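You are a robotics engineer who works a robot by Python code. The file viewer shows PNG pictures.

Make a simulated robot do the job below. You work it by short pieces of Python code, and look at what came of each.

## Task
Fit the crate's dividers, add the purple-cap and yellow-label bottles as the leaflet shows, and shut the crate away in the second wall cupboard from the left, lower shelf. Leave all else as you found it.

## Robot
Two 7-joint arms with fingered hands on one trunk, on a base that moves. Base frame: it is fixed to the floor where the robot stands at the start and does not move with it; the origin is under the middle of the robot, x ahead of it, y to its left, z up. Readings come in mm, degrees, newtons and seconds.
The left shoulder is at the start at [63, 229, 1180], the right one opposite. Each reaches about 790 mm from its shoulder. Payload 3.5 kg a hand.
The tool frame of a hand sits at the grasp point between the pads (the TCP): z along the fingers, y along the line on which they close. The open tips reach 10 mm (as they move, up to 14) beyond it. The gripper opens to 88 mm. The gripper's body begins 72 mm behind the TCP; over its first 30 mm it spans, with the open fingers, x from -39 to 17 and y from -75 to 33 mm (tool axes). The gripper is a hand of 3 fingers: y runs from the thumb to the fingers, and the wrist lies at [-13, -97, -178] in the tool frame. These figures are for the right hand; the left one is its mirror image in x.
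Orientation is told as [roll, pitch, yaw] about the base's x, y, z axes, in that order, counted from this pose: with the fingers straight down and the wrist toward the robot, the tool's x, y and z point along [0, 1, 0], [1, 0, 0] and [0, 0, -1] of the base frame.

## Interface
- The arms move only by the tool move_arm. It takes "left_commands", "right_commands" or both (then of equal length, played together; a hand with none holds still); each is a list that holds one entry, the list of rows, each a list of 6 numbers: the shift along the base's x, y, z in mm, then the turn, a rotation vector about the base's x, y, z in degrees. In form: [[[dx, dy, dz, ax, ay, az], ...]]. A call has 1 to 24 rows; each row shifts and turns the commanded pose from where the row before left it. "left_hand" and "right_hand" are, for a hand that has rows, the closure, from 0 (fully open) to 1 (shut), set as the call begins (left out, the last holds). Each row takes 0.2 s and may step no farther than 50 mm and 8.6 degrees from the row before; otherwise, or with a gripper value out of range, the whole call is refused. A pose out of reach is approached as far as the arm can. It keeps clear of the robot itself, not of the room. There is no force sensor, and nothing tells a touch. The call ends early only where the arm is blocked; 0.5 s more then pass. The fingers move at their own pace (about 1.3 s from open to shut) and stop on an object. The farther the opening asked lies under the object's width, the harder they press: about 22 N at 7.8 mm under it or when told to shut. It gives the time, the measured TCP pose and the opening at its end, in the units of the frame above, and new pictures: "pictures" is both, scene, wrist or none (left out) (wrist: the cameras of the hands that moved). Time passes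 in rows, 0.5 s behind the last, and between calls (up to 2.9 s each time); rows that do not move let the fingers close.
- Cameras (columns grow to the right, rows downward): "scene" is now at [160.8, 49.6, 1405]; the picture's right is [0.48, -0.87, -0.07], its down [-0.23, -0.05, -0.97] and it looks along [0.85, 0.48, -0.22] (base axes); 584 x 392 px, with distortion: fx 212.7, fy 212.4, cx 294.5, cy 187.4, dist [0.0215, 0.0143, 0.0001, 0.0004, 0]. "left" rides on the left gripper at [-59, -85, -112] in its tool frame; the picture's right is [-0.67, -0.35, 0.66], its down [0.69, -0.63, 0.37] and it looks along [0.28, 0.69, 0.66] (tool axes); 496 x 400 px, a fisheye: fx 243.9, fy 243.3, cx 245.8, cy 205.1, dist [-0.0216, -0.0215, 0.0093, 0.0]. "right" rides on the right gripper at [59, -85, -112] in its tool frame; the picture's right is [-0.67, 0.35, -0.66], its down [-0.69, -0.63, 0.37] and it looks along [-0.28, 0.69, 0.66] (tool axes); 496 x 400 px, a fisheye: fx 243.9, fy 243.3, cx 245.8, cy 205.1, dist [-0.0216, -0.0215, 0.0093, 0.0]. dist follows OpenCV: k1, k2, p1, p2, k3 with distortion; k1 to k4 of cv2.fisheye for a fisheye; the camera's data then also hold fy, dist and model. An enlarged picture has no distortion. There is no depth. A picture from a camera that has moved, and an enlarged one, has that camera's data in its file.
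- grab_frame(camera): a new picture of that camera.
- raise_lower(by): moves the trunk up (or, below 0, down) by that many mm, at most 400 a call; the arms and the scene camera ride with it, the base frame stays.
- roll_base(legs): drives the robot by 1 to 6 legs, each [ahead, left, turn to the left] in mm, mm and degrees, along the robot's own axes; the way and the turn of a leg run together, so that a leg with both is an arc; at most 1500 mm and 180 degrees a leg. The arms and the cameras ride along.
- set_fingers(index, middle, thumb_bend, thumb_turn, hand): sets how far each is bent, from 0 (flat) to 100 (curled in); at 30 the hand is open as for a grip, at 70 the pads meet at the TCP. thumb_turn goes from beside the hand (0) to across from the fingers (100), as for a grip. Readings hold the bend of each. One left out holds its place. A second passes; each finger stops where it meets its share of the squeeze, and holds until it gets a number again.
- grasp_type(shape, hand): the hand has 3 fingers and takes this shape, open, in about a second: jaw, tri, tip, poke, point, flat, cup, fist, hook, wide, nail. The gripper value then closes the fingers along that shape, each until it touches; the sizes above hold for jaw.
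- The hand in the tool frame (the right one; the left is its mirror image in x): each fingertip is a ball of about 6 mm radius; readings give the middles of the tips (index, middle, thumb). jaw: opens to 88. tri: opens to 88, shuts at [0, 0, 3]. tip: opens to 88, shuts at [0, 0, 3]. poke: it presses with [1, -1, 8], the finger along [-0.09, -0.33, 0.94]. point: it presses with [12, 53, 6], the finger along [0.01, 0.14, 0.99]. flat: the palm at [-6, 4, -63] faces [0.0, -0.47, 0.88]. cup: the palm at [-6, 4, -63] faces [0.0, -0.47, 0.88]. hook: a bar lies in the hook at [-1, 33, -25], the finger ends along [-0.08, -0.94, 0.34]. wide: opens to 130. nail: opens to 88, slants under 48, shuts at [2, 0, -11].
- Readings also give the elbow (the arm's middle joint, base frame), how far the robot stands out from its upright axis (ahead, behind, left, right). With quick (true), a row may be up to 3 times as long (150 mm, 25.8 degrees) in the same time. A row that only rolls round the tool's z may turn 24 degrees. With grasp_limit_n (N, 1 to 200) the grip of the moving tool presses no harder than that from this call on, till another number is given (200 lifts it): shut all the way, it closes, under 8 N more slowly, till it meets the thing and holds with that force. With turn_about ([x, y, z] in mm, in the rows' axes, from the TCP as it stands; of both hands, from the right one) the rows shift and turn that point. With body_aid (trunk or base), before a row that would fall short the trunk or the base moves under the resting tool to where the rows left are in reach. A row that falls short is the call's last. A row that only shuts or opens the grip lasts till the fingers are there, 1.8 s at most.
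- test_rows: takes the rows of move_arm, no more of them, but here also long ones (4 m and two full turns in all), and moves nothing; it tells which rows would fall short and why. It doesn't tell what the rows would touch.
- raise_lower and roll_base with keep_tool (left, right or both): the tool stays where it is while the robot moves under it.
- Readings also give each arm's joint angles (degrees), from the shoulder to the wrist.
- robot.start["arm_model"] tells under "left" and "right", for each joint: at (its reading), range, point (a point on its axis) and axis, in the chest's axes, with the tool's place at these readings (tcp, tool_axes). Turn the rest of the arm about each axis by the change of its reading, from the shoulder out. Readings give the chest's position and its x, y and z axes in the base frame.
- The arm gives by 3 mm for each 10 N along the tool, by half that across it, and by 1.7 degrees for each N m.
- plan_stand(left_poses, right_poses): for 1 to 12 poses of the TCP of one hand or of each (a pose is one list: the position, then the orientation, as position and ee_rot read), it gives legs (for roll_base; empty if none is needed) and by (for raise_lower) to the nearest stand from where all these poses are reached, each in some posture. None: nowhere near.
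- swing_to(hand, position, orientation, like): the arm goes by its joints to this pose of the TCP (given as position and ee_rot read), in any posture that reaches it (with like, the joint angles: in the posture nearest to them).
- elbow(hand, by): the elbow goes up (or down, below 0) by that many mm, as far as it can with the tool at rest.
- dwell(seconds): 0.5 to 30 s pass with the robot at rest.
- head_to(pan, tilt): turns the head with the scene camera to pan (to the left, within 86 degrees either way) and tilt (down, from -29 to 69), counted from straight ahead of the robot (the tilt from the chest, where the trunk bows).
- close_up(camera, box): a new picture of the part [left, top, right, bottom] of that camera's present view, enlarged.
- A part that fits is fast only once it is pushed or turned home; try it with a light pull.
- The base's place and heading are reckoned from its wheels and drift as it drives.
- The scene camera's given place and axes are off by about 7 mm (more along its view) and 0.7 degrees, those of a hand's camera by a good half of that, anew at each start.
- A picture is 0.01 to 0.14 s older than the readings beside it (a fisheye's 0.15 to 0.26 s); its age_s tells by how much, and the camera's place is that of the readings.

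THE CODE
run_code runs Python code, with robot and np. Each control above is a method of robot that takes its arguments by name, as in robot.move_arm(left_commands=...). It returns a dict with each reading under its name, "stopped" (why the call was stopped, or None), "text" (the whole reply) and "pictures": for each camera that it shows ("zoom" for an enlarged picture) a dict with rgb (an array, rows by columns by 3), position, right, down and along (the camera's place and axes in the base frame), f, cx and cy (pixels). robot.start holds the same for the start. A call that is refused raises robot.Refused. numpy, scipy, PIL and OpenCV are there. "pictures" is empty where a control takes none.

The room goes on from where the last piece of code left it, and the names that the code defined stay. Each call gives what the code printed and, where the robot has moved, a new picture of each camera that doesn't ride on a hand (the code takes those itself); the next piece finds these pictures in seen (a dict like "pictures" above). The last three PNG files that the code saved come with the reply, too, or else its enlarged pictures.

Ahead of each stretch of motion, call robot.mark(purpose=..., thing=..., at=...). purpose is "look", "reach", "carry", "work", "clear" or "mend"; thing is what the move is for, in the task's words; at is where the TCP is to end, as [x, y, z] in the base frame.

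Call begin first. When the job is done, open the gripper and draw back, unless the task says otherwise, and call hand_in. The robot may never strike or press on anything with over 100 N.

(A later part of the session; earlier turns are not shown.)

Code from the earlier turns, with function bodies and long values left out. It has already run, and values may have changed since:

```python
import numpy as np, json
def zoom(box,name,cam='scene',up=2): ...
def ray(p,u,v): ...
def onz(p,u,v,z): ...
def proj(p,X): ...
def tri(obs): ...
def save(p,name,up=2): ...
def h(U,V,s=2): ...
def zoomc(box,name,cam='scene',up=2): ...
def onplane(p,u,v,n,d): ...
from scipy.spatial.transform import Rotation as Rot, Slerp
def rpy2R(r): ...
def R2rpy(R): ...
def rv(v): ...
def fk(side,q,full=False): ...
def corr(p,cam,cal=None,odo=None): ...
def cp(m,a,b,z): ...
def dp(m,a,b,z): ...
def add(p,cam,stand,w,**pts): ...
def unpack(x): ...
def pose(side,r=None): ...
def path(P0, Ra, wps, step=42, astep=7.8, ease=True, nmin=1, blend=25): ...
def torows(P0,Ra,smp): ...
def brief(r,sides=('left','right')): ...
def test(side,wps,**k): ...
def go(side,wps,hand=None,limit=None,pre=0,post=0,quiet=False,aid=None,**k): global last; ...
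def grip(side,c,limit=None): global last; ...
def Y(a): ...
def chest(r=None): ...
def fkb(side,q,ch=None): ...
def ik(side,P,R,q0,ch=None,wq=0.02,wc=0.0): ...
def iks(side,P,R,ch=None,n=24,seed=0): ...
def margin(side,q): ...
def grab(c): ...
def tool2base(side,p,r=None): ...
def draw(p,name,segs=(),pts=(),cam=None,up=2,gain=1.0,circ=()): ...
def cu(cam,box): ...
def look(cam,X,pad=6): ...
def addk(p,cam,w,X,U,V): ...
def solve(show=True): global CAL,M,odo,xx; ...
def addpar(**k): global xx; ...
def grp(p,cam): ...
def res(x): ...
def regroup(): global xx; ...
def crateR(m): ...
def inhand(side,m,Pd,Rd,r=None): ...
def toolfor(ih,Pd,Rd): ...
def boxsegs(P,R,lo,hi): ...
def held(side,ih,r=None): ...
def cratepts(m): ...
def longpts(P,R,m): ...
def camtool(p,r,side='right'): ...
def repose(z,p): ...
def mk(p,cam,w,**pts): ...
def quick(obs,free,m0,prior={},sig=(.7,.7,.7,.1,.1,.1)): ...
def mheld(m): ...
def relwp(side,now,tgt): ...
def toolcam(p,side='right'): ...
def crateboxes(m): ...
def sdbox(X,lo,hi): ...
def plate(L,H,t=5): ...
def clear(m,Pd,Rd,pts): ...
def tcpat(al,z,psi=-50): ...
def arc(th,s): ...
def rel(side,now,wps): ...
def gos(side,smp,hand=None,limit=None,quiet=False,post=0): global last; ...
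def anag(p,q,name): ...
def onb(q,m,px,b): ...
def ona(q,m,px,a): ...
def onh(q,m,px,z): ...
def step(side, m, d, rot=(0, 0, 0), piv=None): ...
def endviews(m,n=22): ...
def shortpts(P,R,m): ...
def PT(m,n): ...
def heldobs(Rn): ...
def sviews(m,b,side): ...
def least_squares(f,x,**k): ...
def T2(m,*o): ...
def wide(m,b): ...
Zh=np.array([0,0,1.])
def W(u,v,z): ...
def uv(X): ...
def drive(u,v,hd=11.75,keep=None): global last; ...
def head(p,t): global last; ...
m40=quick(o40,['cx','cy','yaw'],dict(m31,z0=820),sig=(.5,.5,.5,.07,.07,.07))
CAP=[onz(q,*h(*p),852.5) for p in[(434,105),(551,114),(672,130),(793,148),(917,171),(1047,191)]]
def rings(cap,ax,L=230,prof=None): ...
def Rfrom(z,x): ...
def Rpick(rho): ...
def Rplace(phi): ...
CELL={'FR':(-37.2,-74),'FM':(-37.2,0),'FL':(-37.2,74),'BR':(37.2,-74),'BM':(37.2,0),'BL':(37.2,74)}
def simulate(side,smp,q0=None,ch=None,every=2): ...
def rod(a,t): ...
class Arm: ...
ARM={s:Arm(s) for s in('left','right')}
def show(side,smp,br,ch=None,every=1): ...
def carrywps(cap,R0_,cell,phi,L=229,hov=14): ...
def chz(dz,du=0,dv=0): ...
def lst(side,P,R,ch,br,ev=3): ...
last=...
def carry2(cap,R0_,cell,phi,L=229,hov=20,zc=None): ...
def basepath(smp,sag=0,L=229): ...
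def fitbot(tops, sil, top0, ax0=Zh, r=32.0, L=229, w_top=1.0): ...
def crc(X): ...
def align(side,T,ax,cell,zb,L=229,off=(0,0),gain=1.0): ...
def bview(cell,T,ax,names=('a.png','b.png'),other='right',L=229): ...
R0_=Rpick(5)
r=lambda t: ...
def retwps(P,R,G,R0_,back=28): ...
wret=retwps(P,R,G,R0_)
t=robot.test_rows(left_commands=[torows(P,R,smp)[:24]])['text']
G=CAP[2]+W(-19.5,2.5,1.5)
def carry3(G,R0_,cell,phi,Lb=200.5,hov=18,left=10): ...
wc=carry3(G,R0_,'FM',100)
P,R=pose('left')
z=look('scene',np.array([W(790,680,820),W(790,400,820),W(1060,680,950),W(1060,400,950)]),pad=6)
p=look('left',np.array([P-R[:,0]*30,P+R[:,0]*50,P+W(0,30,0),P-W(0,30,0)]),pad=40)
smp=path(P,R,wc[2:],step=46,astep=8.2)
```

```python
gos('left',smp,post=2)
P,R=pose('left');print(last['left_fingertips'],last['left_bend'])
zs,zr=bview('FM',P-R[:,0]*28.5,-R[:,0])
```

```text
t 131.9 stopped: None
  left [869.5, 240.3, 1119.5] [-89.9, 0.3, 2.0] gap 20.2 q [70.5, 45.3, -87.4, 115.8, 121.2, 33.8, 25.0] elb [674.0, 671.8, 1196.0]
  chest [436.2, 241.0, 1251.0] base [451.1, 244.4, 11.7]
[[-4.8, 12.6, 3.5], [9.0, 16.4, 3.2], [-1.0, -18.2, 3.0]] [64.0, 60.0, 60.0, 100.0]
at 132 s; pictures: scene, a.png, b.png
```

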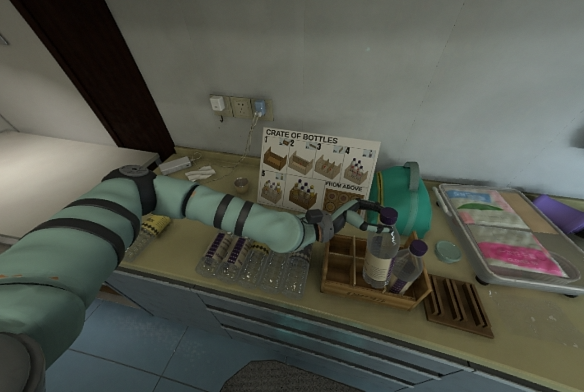

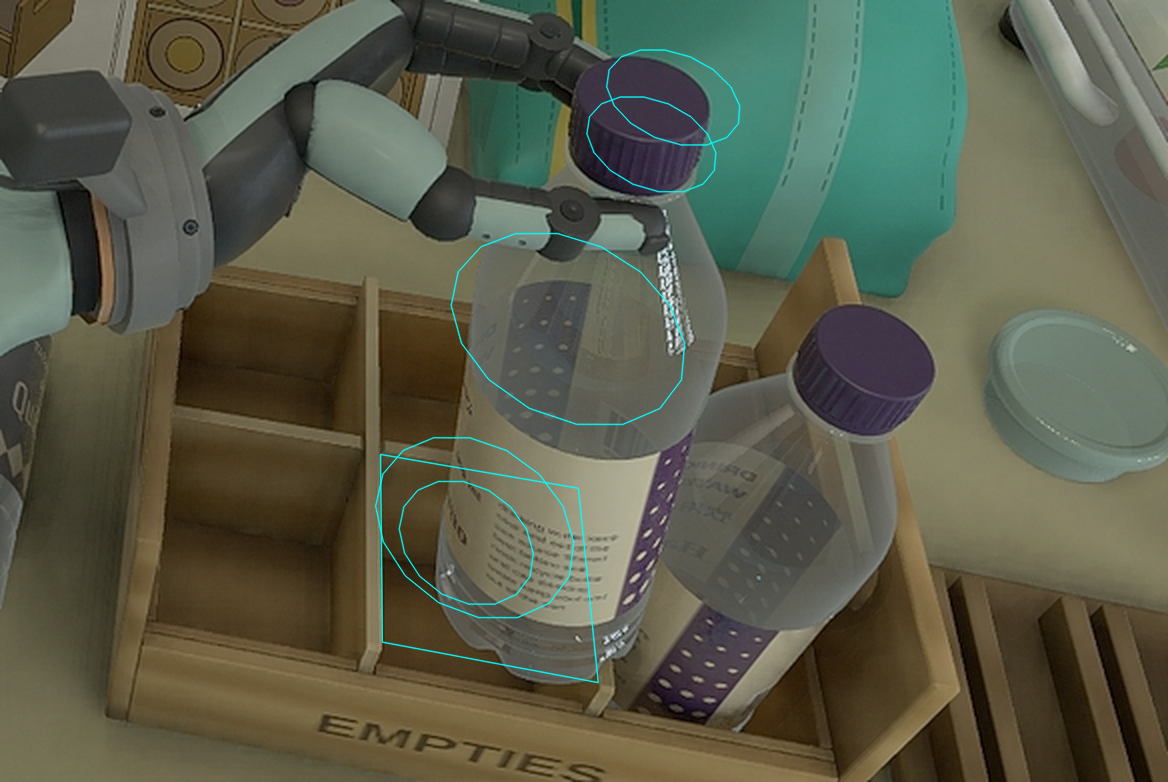

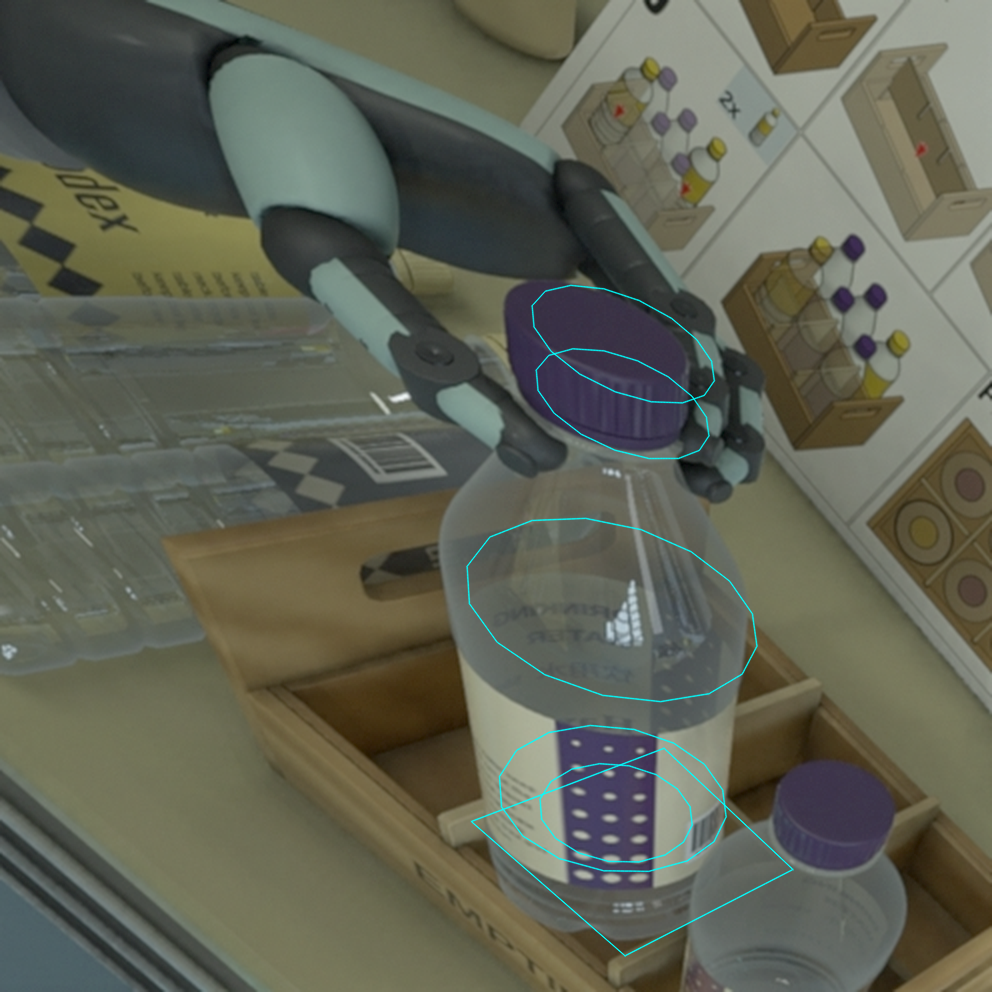

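```python
T,ax=fitbot([(zs,'scene',642,98),(zr,'right',596,332)],[(zs,'scene',463,385),(zs,'scene',443,555),(zs,'scene',697,425),(zs,'scene',652,580),(zr,'right',461,655),(zr,'right',487,810),(zr,'right',733,710),(zr,'right',722,815)],P-R[:,0]*28,r=31.3)
def rep(T,ax,side='left',L=229):
    P,R=pose(side);print('top',crc(T),'base',crc(T-L*ax),'tilt',(ax@crateR(m40)*57.3).round(1)[:2],'top in tool',((T-P)@R).round(1),'axis in tool',(ax@R*57.3).round(1))
rep(T,ax)
w2,T2_,ax2=align('left',T,ax,'FM',94)
test('left',[w2])
draw(zs,'a.png',segs=rings(T-9*ax,ax),cam='scene',gain=1.4);draw(zr,'b.png',segs=rings(T-9*ax,ax),cam='right',gain=1.4)
```

```text
res [-0.7  0.1 -0.7  0.6  0.3  0.6  0.  -1.2 -0.4 -0.7 -0.9 -0.9 -1.  -1.2 -0.   0.1 -0. ]
top [-39.4  15.8 325.2] base [-58.  -11.6  98.6] tilt [4.7 6.9] top in tool [-25.7  -2.2  -6.4] axis in tool [-56.7   2.7  -7.8]
3 rows: every row is in reach
left fingertips at the last pose, as now bent (base frame): [[892.0, 228.0, 1122.0], [896.0, 230.0, 1108.0], [861.0, 227.0, 1116.0]]
at 132 s; pictures: scene, a.png, b.png
```

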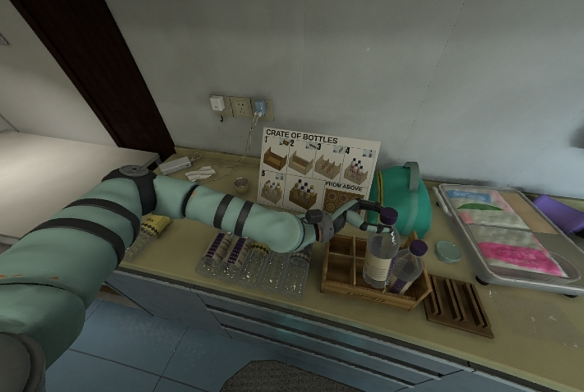

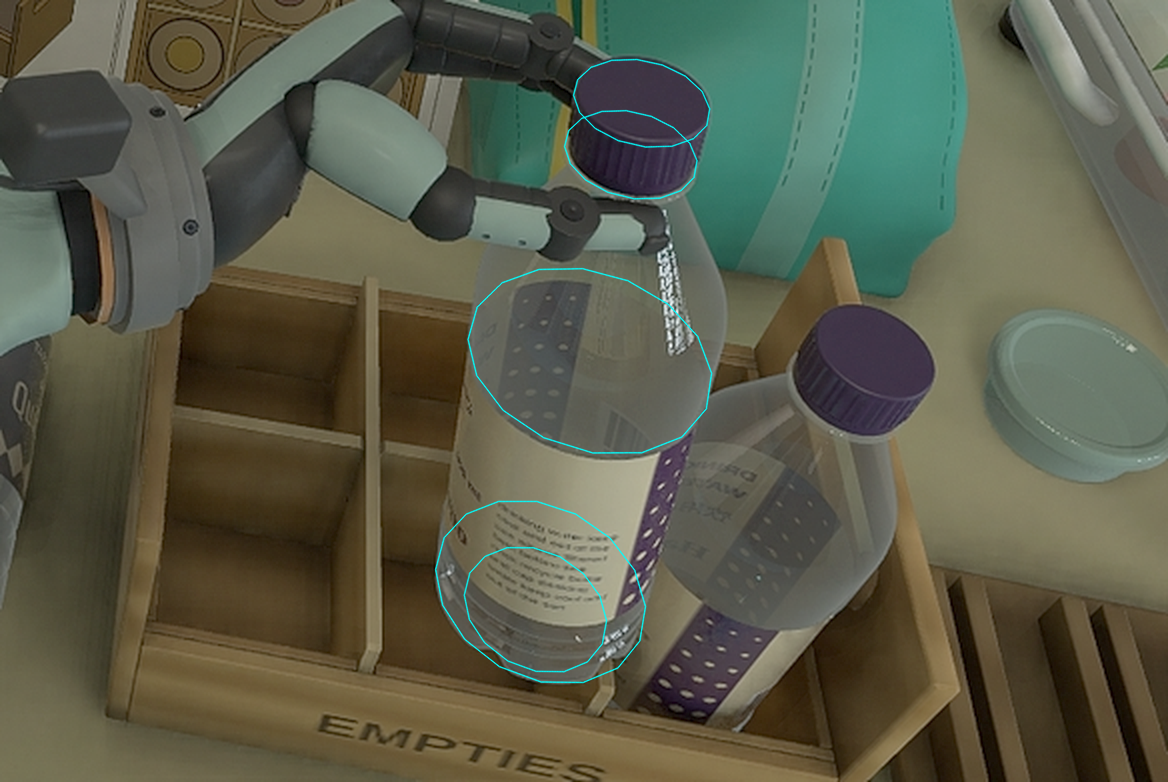

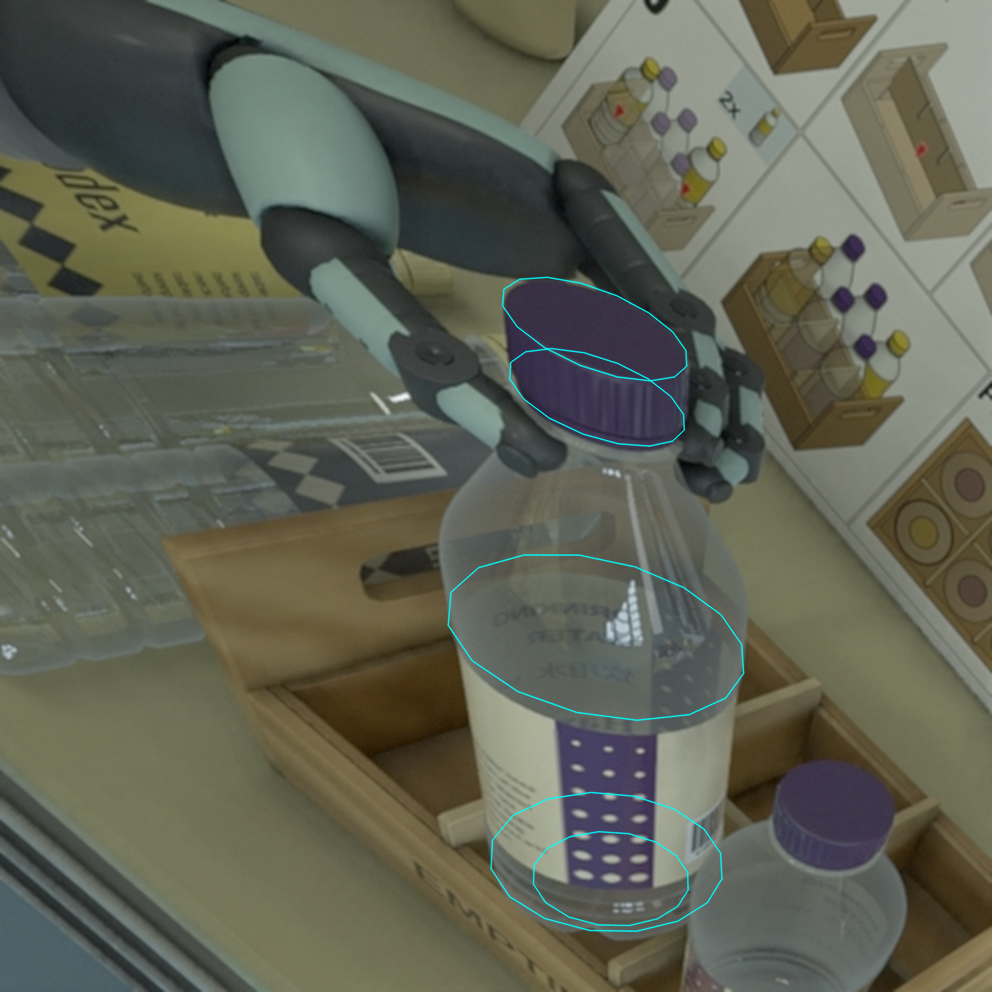

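```python
w2,T2_,ax2=align('left',T,ax,'FM',90,off=(0.5,0))
go('left',[w2],step=16,astep=3.5,post=2)
zs,zr=bview('FM',T2_,ax2);print(last['left_fingertips'])
```

```text
t 133.1 stopped: None
  left [878.6, 230.3, 1113.5] [-82.2, -2.5, 1.9] gap 20.9 q [78.2, 44.0, -92.9, 114.7, 128.4, 35.2, 17.4] elb [692.3, 659.3, 1230.0]
  chest [436.3, 241.0, 1251.0] base [451.1, 244.4, 11.7]
[[-4.8, 12.6, 3.5], [9.0, 16.4, 3.2], [-0.5, -18.4, 1.6]]
at 133 s; pictures: scene, a.png, b.png
```

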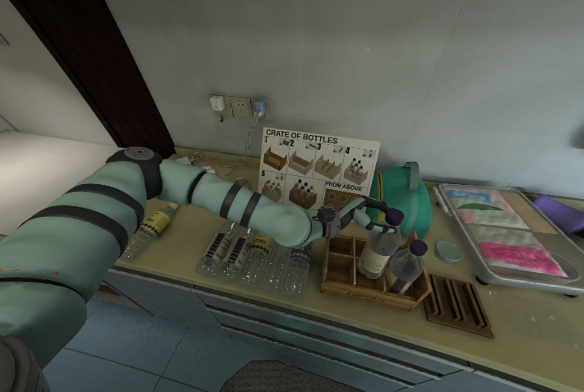

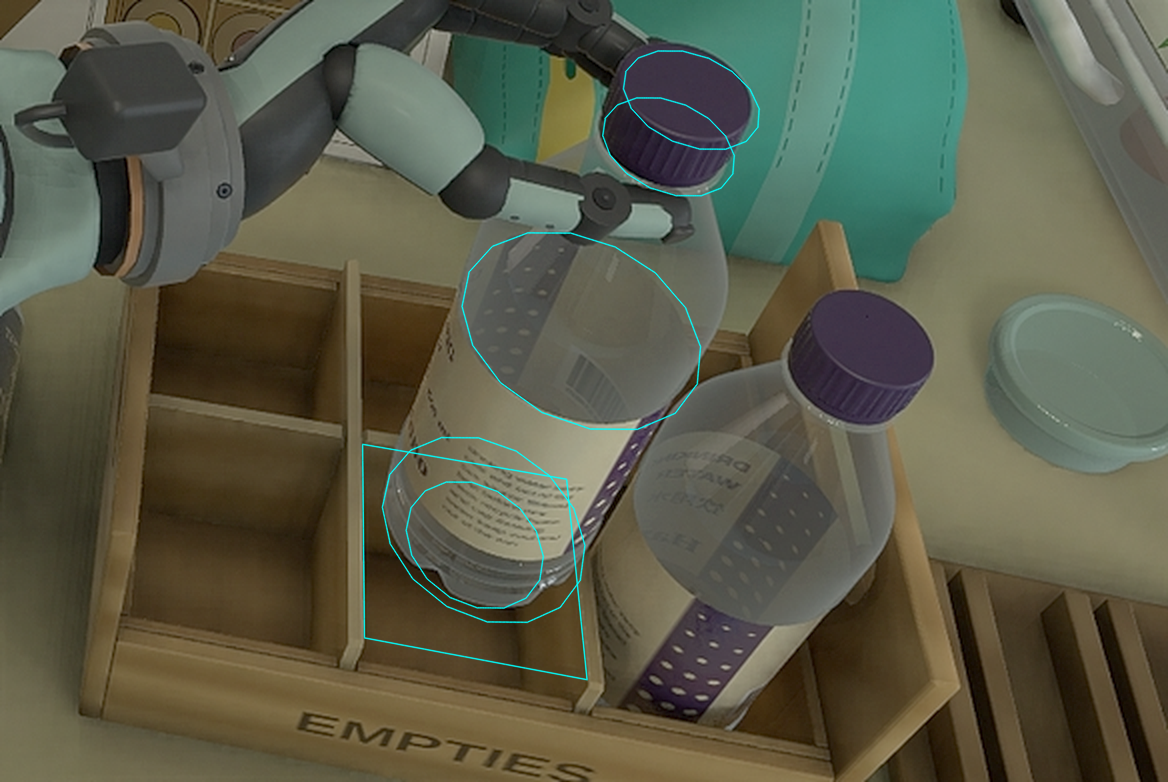

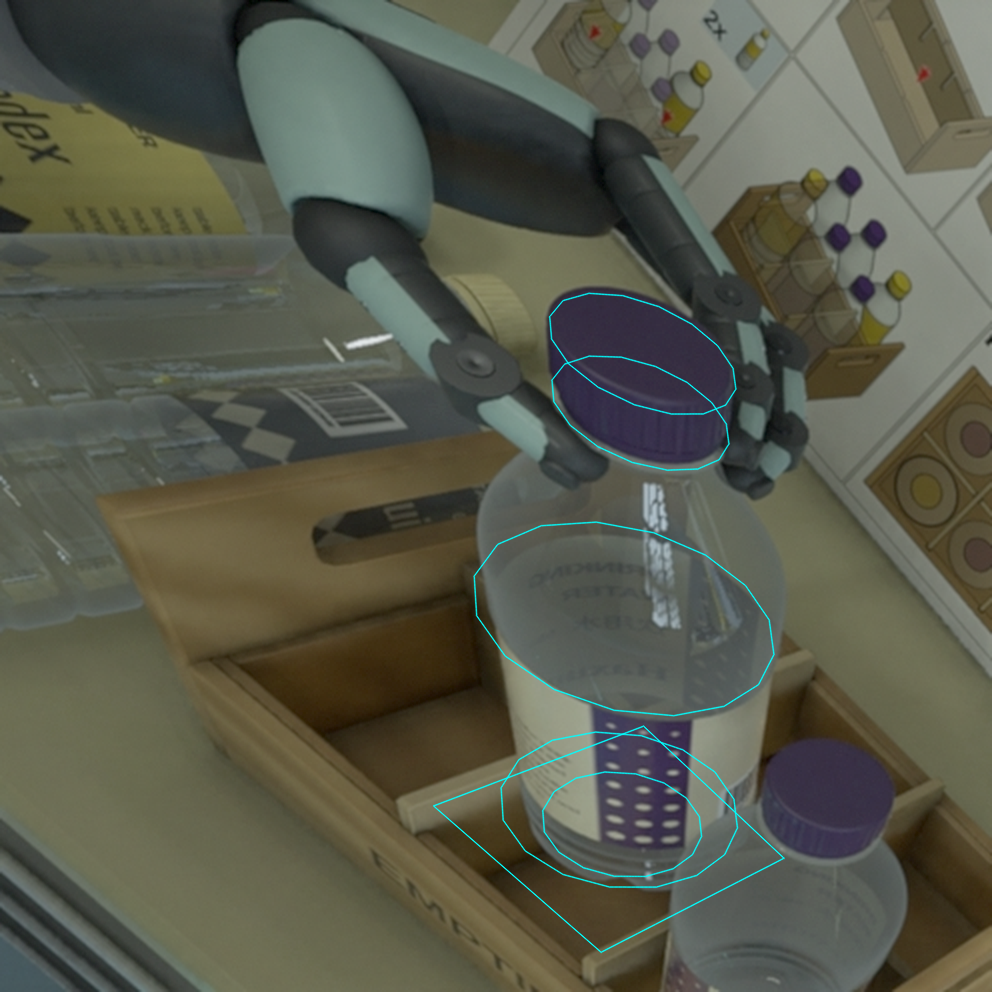

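```python
T,ax=fitbot([(zs,'scene',683,92),(zr,'right',641,347)],[(zs,'scene',457,295),(zs,'scene',402,440),(zs,'scene',662,418),(zs,'scene',600,525),(zr,'right',497,645),(zr,'right',520,755),(zr,'right',772,690),(zr,'right',760,790)],T2_,r=31)
rep(T,ax)
w1,_,_=align('left',T,ax,'FM',88);w2,T2_,ax2=align('left',T,ax,'FM',56)
go('left',[w1,w2],step=12,astep=2,post=2,blend=2)
zs,zr=bview('FM',T2_,ax2);print(last['left_fingertips'])
```

```text
res [-0.4 -0.1 -0.4  0.2  0.3  0.4  0.1  0.  -0.2  0.1  0.5  0.1 -0.1  0.6 -0.   0.   0. ]
top [-36.3   1.9 319.6] base [-29.6  -1.5  90.7] tilt [-1.7  0.8] top in tool [-25.5  -3.7  -7.3] axis in tool [-56.7   0.7  -8.2]
t 134.6 stopped: None
  left [877.6, 228.9, 1078.2] [-81.6, -1.0, 1.7] gap 21.0 q [74.0, 41.6, -93.2, 111.5, 125.2, 34.2, 18.3] elb [690.4, 653.9, 1203.4]
  chest [436.2, 241.0, 1251.0] base [451.1, 244.4, 11.7]
[[-4.8, 12.6, 3.5], [9.0, 16.4, 3.2], [-0.5, -18.4, 1.6]]
at 135 s; pictures: scene, a.png, b.png
```

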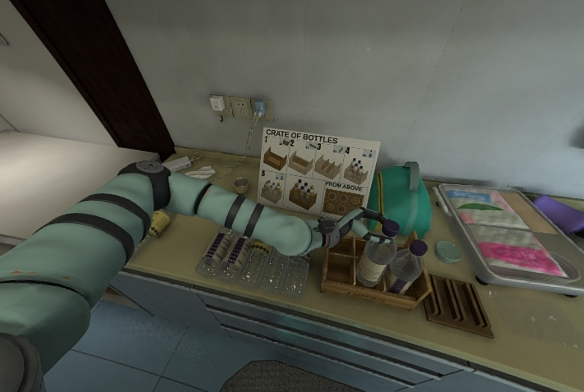

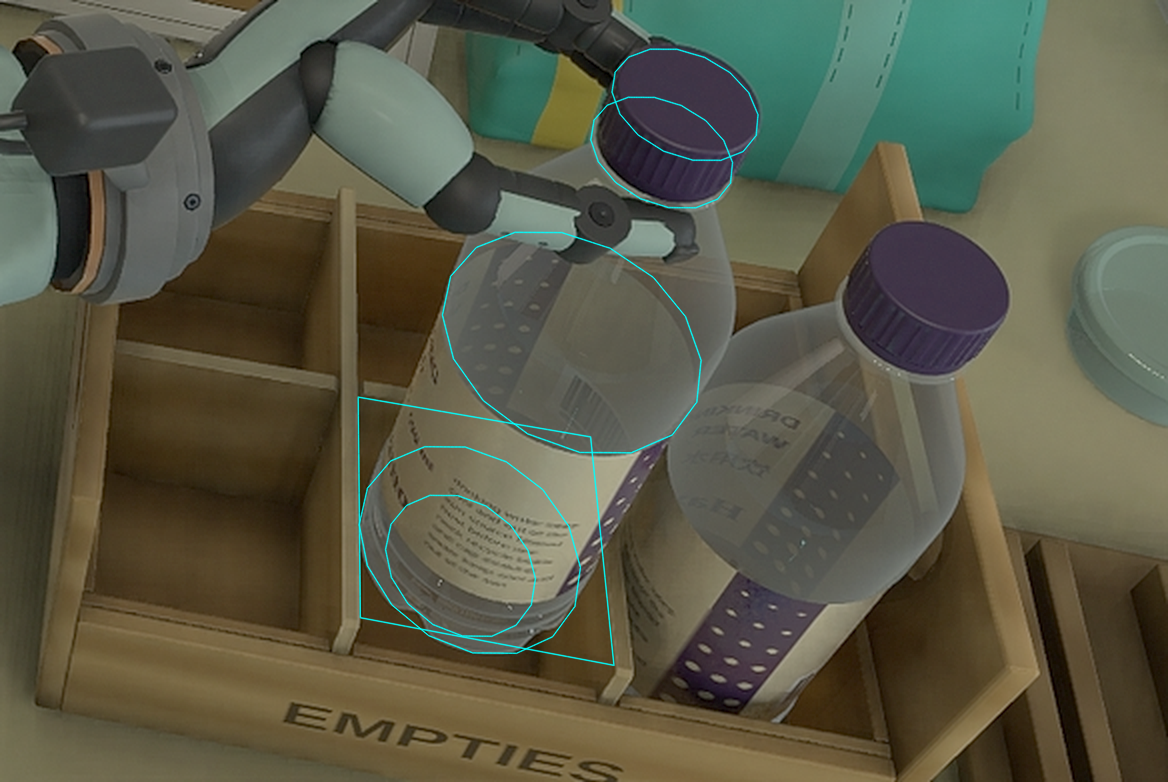

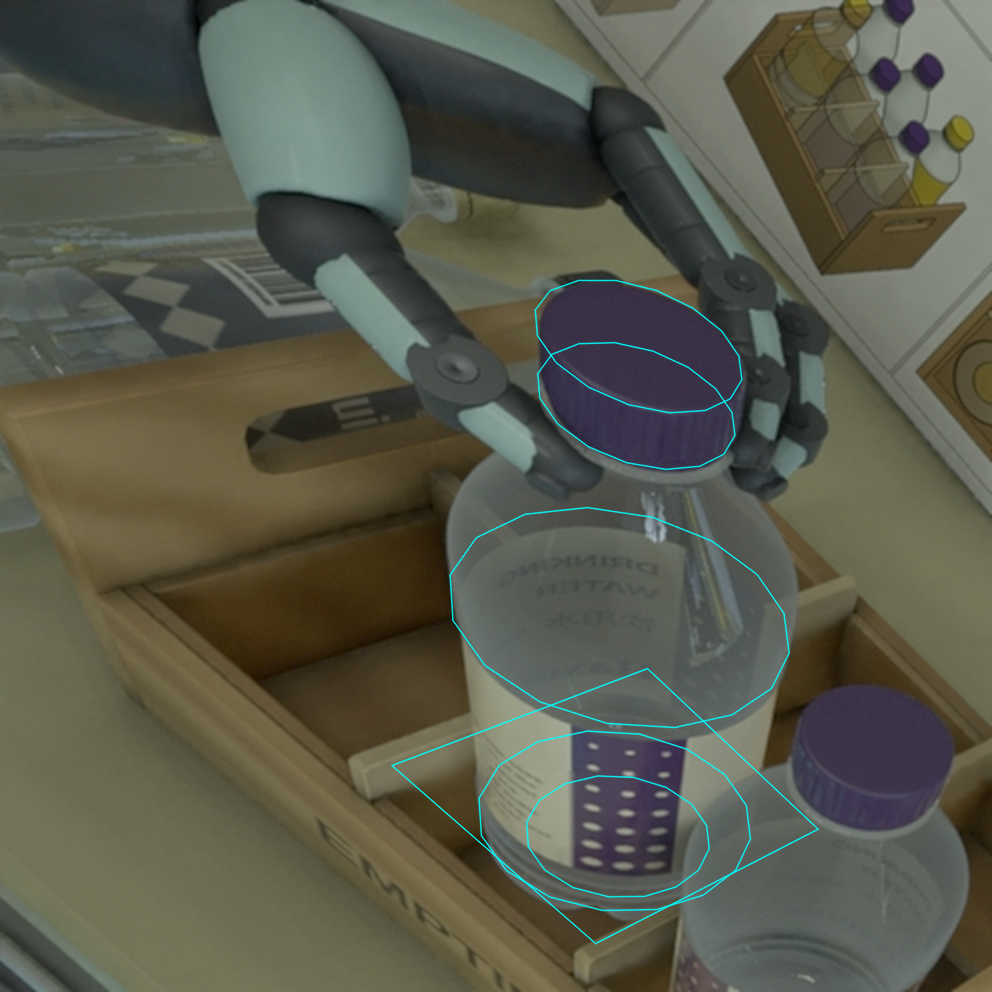

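```python
P,R=pose('left')
go('left',[(P+[0,0,-49.],R)],step=18)
P,R=pose('left')
robot.mark(purpose='clear',thing='purple-cap bottle',at=[float(v) for v in P-R[:,2]*80+[0,0,45]])
grip('left',0.47,8)
zs,zr=bview('FM',cp(m40,*CELL['FM'],234),Zh)
G=CAP[3]+W(-19.5,2.5,1.5)
P,R=pose('left')
wret=retwps(P,R,G,R0_)
smp=path(P,R,wret,step=46,astep=8.2,blend=15);print(len(smp),[uv(s[0]).round(0) for s in smp[:5]])
t=robot.test_rows(left_commands=[torows(P,R,smp)[:24]])['text'];print(t)
q=simulate('left',smp,every=3)
```

```text
t 135.8 stopped: None
  left [877.7, 228.1, 1029.8] [-81.7, -1.0, 1.8] gap 21.0 q [65.7, 38.3, -91.5, 105.2, 115.5, 31.5, 22.2] elb [674.9, 650.9, 1156.6]
  chest [436.2, 241.1, 1251.0] base [451.1, 244.4, 11.7]
t 137.2 stopped: None
  left [877.6, 228.0, 1030.0] [-81.6, -1.0, 1.9] gap 45.6 q [65.8, 38.3, -91.6, 105.3, 115.7, 31.5, 22.0] elb [678.6, 652.1, 1157.8]
  chest [436.2, 241.0, 1251.0] base [451.1, 244.4, 11.7]
  tips [[-5.3, 28.6, 3.0], [9.0, 29.2, 2.6], [-0.2, -30.4, 2.7]] [49.0, 49.0, 51.0, 100.0]
20 [array([ 909.,   66., 1036.]), array([ 915.,  101., 1060.]), array([ 923.,  136., 1086.]), array([ 942.,  175., 1089.]), array([ 962.,  214., 1090.])]
left hand would fall short: row 10, 11, 12, 13, 14, 15, 16, 17, 18, 19 (row 10: joint 3, 5 at its end (1 is at the shoulder); short by 17.0 mm and 6.0 degrees; another posture of the arm reaches the last pose; with body_aid the robot looks for a place from which the rows are in reach)
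left fingertips at the last pose, as now bent (base frame): [[884.0, 735.0, 903.0], [870.0, 732.0, 903.0], [891.0, 676.0, 899.0]]
0 [ 909.   66. 1036.] [ 65.  42. -90. 106. 113.  29.  26.] m 38 e 0.0 elb [ 786.  514. 1162.]
3 [ 942.  175. 1089.] [ 74.  64. -93. 117. 123.  22.  32.] m 27 e 0.0 elb [ 752.  591. 1251.]
6 [ 985.  277. 1084.] [ 100.   72. -120.  117.  144.   20.   31.] m 20 e 0.1 elb [ 730.  596. 1349.]
9 [ 999.  352. 1069.] [ 120.   66. -147.  117.  164.   22.   28.] m 0 e 13.4 elb [ 730.  560. 1415.]
10 [1003.  378. 1064.] [ 118.   68. -147.  115.  164.   22.   27.] m 0 e 32.5 elb [ 726.  571. 1406.]
11 [1007.  401. 1058.] [ 116.   70. -147.  113.  164.   24.   25.] m 0 e 50.9 elb [ 723.  580. 1397.]
12 [1007.  419. 1044.] [ 113.   70. -147.  115.  164.   33.   20.] m 0 e 67.3 elb [ 726.  584. 1386.]
13 [1008.  436. 1031.] [ 110.   69. -147.  117.  164.   46.   13.] m 0 e 82.4 elb [ 731.  584. 1376.]
14 [1008.  453. 1017.] [ 107.   68. -147.  119.  164.   58.    7.] m 0 e 96.6 elb [ 737.  582. 1366.]
15 [1009.  471. 1004.] [ 105.   67. -147.  119.  164.   67.    2.] m 0 e 110.2 elb [ 744.  580. 1357.]
18 [1010.  508.  926.] [  50.   43.  -49.   77.  152.  142. -116.] m 12 e 0.0 elb [ 749.  542. 1123.]
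19 [1010.  509.  904.] [  47.   40.  -46.   74.  149.  139. -116.] m 15 e 0.0 elb [ 745.  531. 1105.]
at 137 s; pictures: scene, a.png, b.png
```

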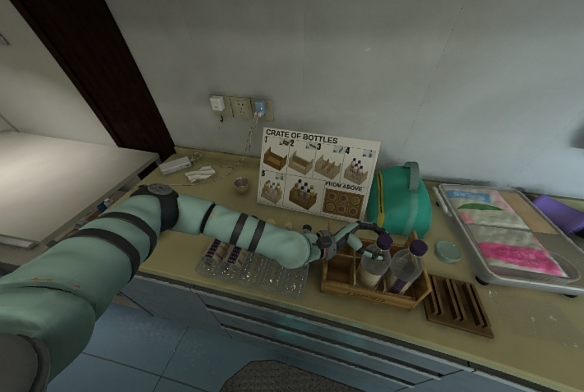

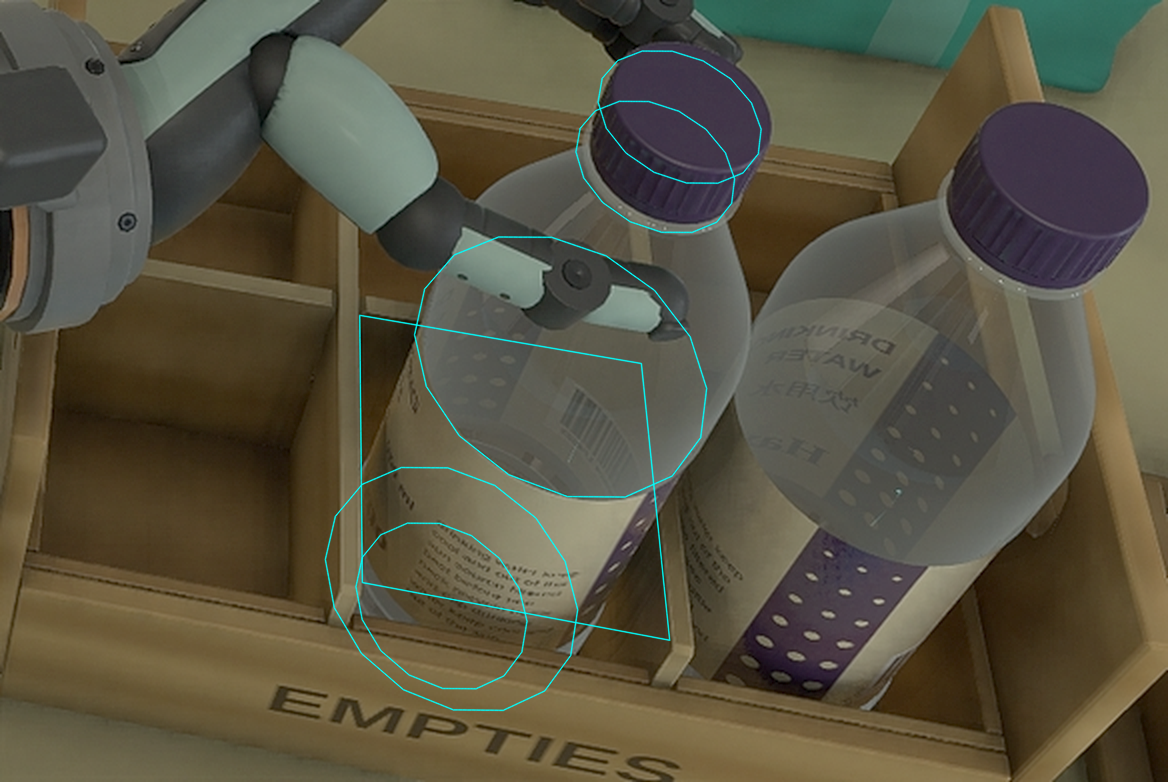

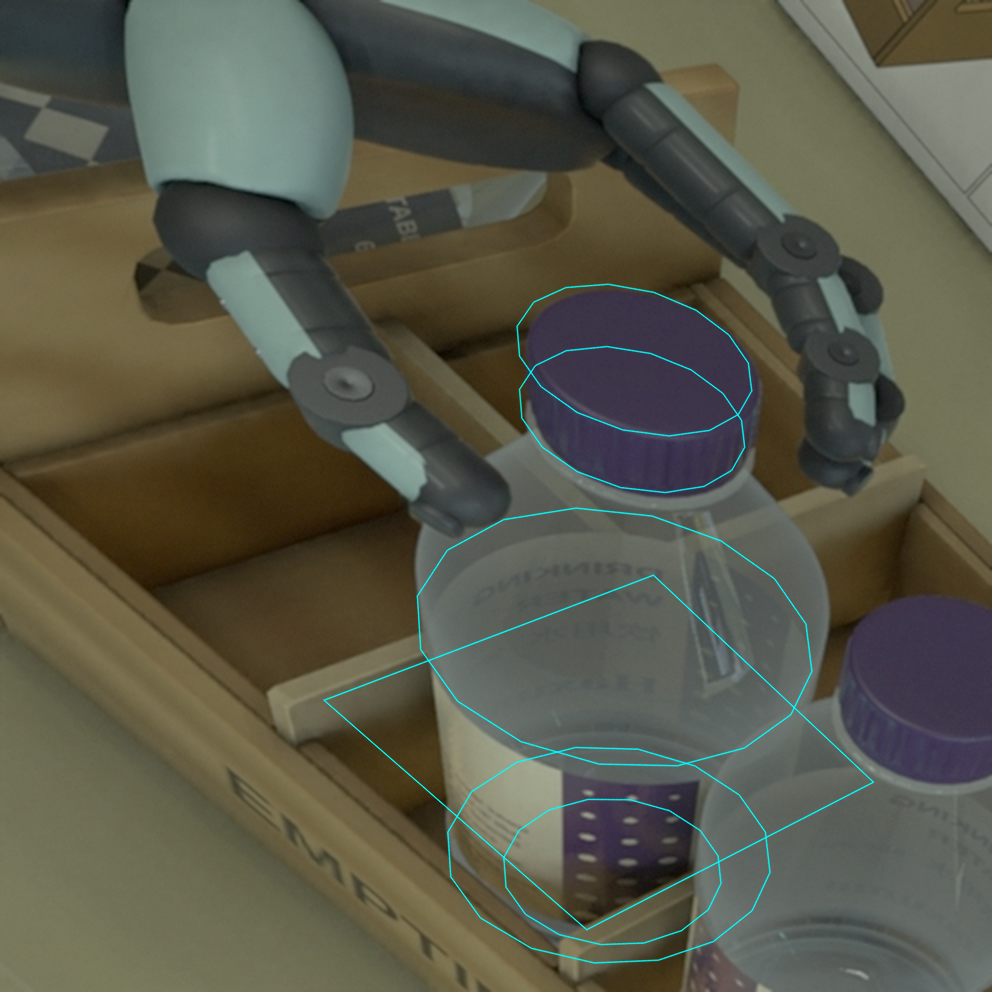

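```python
def swingplan(side,q0,Pt,Rt,br,q3,ch=None,n=11,show_=True):
    ch=ch or chest();so=ARM[side].sols(Pt,Rt,ch,br)
    qh=min(so,key=lambda r_:abs(r_[0][2]-q3))[0];q0=np.array(q0,float)
    out=[]
    for t in np.linspace(0,1,n):
        f=fkb(side,q0+(qh-q0)*t,ch);out.append(np.r_[uv(f[0]),uv(f[2][5]),uv(f[2][3])])
    if show_: print('to',qh.round(0));print(np.array(out).round(0))
    return qh,np.array(out)
w=wret[:2];smp0=path(P,R,w,step=40,blend=12)
q1=simulate('left',smp0,every=10)
for q3 in (-10,-25):
    swingplan('left',q1,G+[0,0,60],R0_,-1,q3)
```

```text
0 [ 909.   62. 1034.] [ 65.  41. -90. 106. 113.  29.  26.] m 38 e 0.0 elb [ 787.  511. 1161.]
3 [ 921.  135. 1089.] [ 69.  57. -89. 116. 116.  24.  32.] m 28 e 0.0 elb [ 763.  574. 1220.]
to [  38.   21.  -12.   75.   42. -145.  151.]
[[ 921.  135. 1089.  851.  325. 1106.  763.  574. 1220.]
 [ 908.  111. 1086.  870.  308. 1115.  768.  563. 1201.]
 [ 910.  102. 1073.  889.  297. 1125.  770.  552. 1182.]
 [ 928.  105. 1053.  908.  290. 1135.  770.  541. 1163.]
 [ 959.  123. 1032.  926.  290. 1143.  769.  530. 1144.]
 [ 998.  157. 1009.  944.  295. 1148.  765.  519. 1125.]
 [1036.  209.  988.  960.  307. 1148.  760.  509. 1107.]
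 [1062.  276.  966.  975.  324. 1143.  753.  498. 1088.]
 [1068.  354.  945.  987.  346. 1131.  744.  487. 1071.]
 [1050.  435.  926.  995.  371. 1111.  734.  476. 1054.]
 [1010.  509.  914.  997.  397. 1083.  721.  465. 1038.]]
to [  40.   29.  -24.   75.   60. -148.  163.]
[[ 921.  135. 1089.  851.  325. 1106.  763.  574. 1220.]
 [ 910.  118. 1078.  870.  314. 1112.  766.  566. 1204.]
 [ 909.  114. 1059.  888.  307. 1118.  767.  558. 1187.]
 [ 922.  122. 1034.  907.  303. 1124.  767.  550. 1171.]
 [ 945.  143. 1006.  924.  304. 1128.  766.  542. 1154.]
 [ 975.  178.  980.  941.  310. 1131.  763.  535. 1138.]
 [1005.  228.  956.  957.  320. 1130.  759.  527. 1122.]
 [1028.  290.  936.  971.  334. 1126.  753.  520. 1105.]
 [1038.  361.  921.  983.  352. 1117.  746.  512. 1090.]
 [1032.  437.  914.  992.  374. 1102.  738.  505. 1074.]
 [1010.  509.  914.  997.  397. 1083.  729.  497. 1060.]]
at 137 s; pictures: none, as the robot has not moved
```

```python
def trial(side,wps,**k):
    P,R=pose(side);smp=path(P,R,wps,**{**dict(step=46,astep=8.2,blend=15),**k})
    t=robot.test_rows(**{side+'_commands':[torows(P,R,smp)[:24]]})['text'];print(len(smp),t.split('\n')[0][:200]);return smp,t.startswith('every')
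P,R=pose('left')
wc=carry3(G,R0_,'FM',100)
w1=wret[:2]+[(wc[5][0]+W(0,20,-30),wc[5][1])]+wc[4:1:-1]+[(G+[0,0,75],R0_),(G+[0,0,50],R0_)]
smp,ok=trial('left',w1)
for tgt in (W(960,250,1130),W(970,300,1120),W(960,330,1100)):
    w=wret[:2]+[(tgt,wret[1][1])];smp0,ok=trial('left',w)
    q1=simulate('left',smp0,every=20)
    swingplan('left',q1,G+[0,0,60],R0_,-1,-15)
```

```text
22 every row is in reach
7 every row is in reach
0 [ 909.   63. 1035.] [ 65.  41. -90. 106. 113.  29.  26.] m 38 e 0.0 elb [ 786.  512. 1161.]
6 [ 960.  250. 1130.] [ 79.  74. -98. 111.  60.  26.  95.] m 33 e 0.1 elb [ 718.  620. 1291.]
to [  39.   25.  -18.   75.   52. -147.  157.]
[[ 960.  250. 1130.  889.  439. 1148.  718.  620. 1291.]
 [ 985.  234. 1098.  908.  415. 1150.  734.  609. 1270.]
 [1014.  229. 1072.  924.  392. 1152.  746.  596. 1247.]
 [1046.  234. 1052.  939.  373. 1155.  755.  583. 1223.]
 [1074.  252. 1036.  952.  359. 1157.  761.  570. 1198.]
 [1097.  281. 1021.  964.  351. 1157.  763.  556. 1172.]
 [1109.  320. 1005.  975.  349. 1154.  762.  542. 1146.]
 [1107.  367.  985.  984.  354. 1146.  757.  528. 1120.]
 [1089.  416.  962.  992.  364. 1133.  749.  513. 1095.]
 [1055.  465.  938.  997.  379. 1112.  738.  498. 1071.]
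 [1010.  509.  914.  997.  397. 1083.  725.  482. 1048.]]
8 every row is in reach
0 [ 909.   64. 1035.] [ 65.  41. -90. 106. 113.  29.  26.] m 38 e 0.0 elb [ 786.  513. 1161.]
7 [ 970.  300. 1120.] [  81.   77. -105.  105.   45.   36.  105.] m 39 e 0.0 elb [ 706.  628. 1299.]
to [  39.   25.  -18.   75.   52. -147.  157.]
[[ 970.  300. 1120.  899.  489. 1138.  706.  628. 1299.]
 [1003.  280. 1088.  920.  458. 1139.  725.  616. 1279.]
 [1038.  270. 1064.  937.  428. 1141.  740.  603. 1256.]
 [1072.  271. 1047.  951.  402. 1143.  751.  589. 1231.]
 [1100.  283. 1033.  962.  382. 1145.  759.  575. 1205.]
 [1120.  308. 1020.  972.  367. 1146.  762.  561. 1178.]
 [1127.  342. 1005.  981.  360. 1144.  762.  546. 1151.]
 [1120.  383.  986.  989.  360. 1139.  758.  530. 1124.]
 [1096.  427.  963.  995.  367. 1127.  750.  515. 1097.]
 [1059.  470.  938.  998.  380. 1109.  739.  499. 1072.]
 [1010.  509.  914.  997.  397. 1083.  725.  482. 1048.]]
8 every row is in reach
0 [ 909.   65. 1036.] [ 65.  42. -90. 106. 113.  29.  26.] m 38 e 0.0 elb [ 786.  514. 1162.]
7 [ 960.  330. 1100.] [  78.   79. -105.  103.   39.   42.  105.] m 41 e 0.0 elb [ 693.  637. 1292.]
to [  39.   25.  -18.   75.   52. -147.  157.]
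[[ 960.  330. 1100.  889.  519. 1118.  693.  637. 1292.]
 [ 997.  309. 1069.  913.  486. 1120.  713.  625. 1272.]
 [1035.  297. 1045.  932.  454. 1122.  729.  612. 1250.]
 [1071.  295. 1029.  948.  425. 1125.  742.  598. 1225.]
 [1101.  306. 1018.  961.  401. 1129.  750.  583. 1200.]
 [1121.  327. 1007.  971.  383. 1131.  755.  567. 1174.]
 [1128.  358.  994.  980.  372. 1132.  756.  551. 1147.]
 [1120.  396.  977.  988.  369. 1129.  753.  535. 1121.]
 [1096.  436.  957.  994.  373. 1121.  747.  518. 1095.]
 [1057.  474.  935.  997.  383. 1106.  737.  500. 1071.]
 [1010.  509.  914.  997.  397. 1083.  725.  482. 1048.]]
at 137 s; pictures: scene
```

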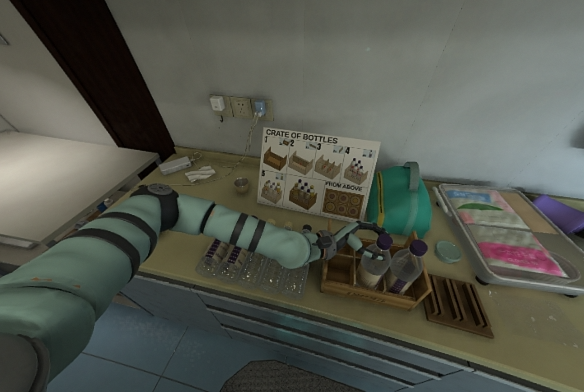

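```python
def longtest(side,wps):
    P,R=pose(side);t=robot.test_rows(**{side+'_commands':[torows(P,R,wps)]})['text'];print(len(wps),t.split('\n')[0][:260]);return t.startswith('every')
wn=carry3(G,R0_,'BM',100)
ok=longtest('left',w1+[(G,R0_)]+wn+[(wn[-1][0]-[0,0,92],wn[-1][1])])
smp,ok2=trial('left',w1)
if ok and ok2:
    gos('left',smp[:4],quiet=True)
    robot.mark(purpose='reach',thing='purple-cap bottle',at=[float(v) for v in G])
    gos('left',smp[4:],hand=0.55,post=1)
    tips=[tool2base('left',t) for t in last['left_fingertips']]
    z=look('scene',np.array([CAP[2]+[0,0,-40],CAP[5]+[0,0,-40],CAP[3]+[0,0,100]]),pad=14);draw(z,'a.png',pts=CAP+list(tips),cam='scene',gain=1.4);zs=z
    p=look('left',np.array([CAP[3],CAP[4]]+tips),pad=45);draw(p,'b.png',pts=CAP+list(tips),cam='left',gain=1.4);pl=p
```

```text
18 every row is in reach
22 every row is in reach
t 143.9 stopped: None
  left [887.4, 702.8, 905.0] [0.0, -5.1, 102.2] gap 39.3 q [93.4, 41.7, -131.0, 75.1, 109.9, -84.1, 169.7] elb [708.4, 641.6, 1286.0]
  chest [438.6, 240.6, 1249.3] base [451.1, 244.4, 11.7]
at 144 s; pictures: scene, a.png, b.png
```

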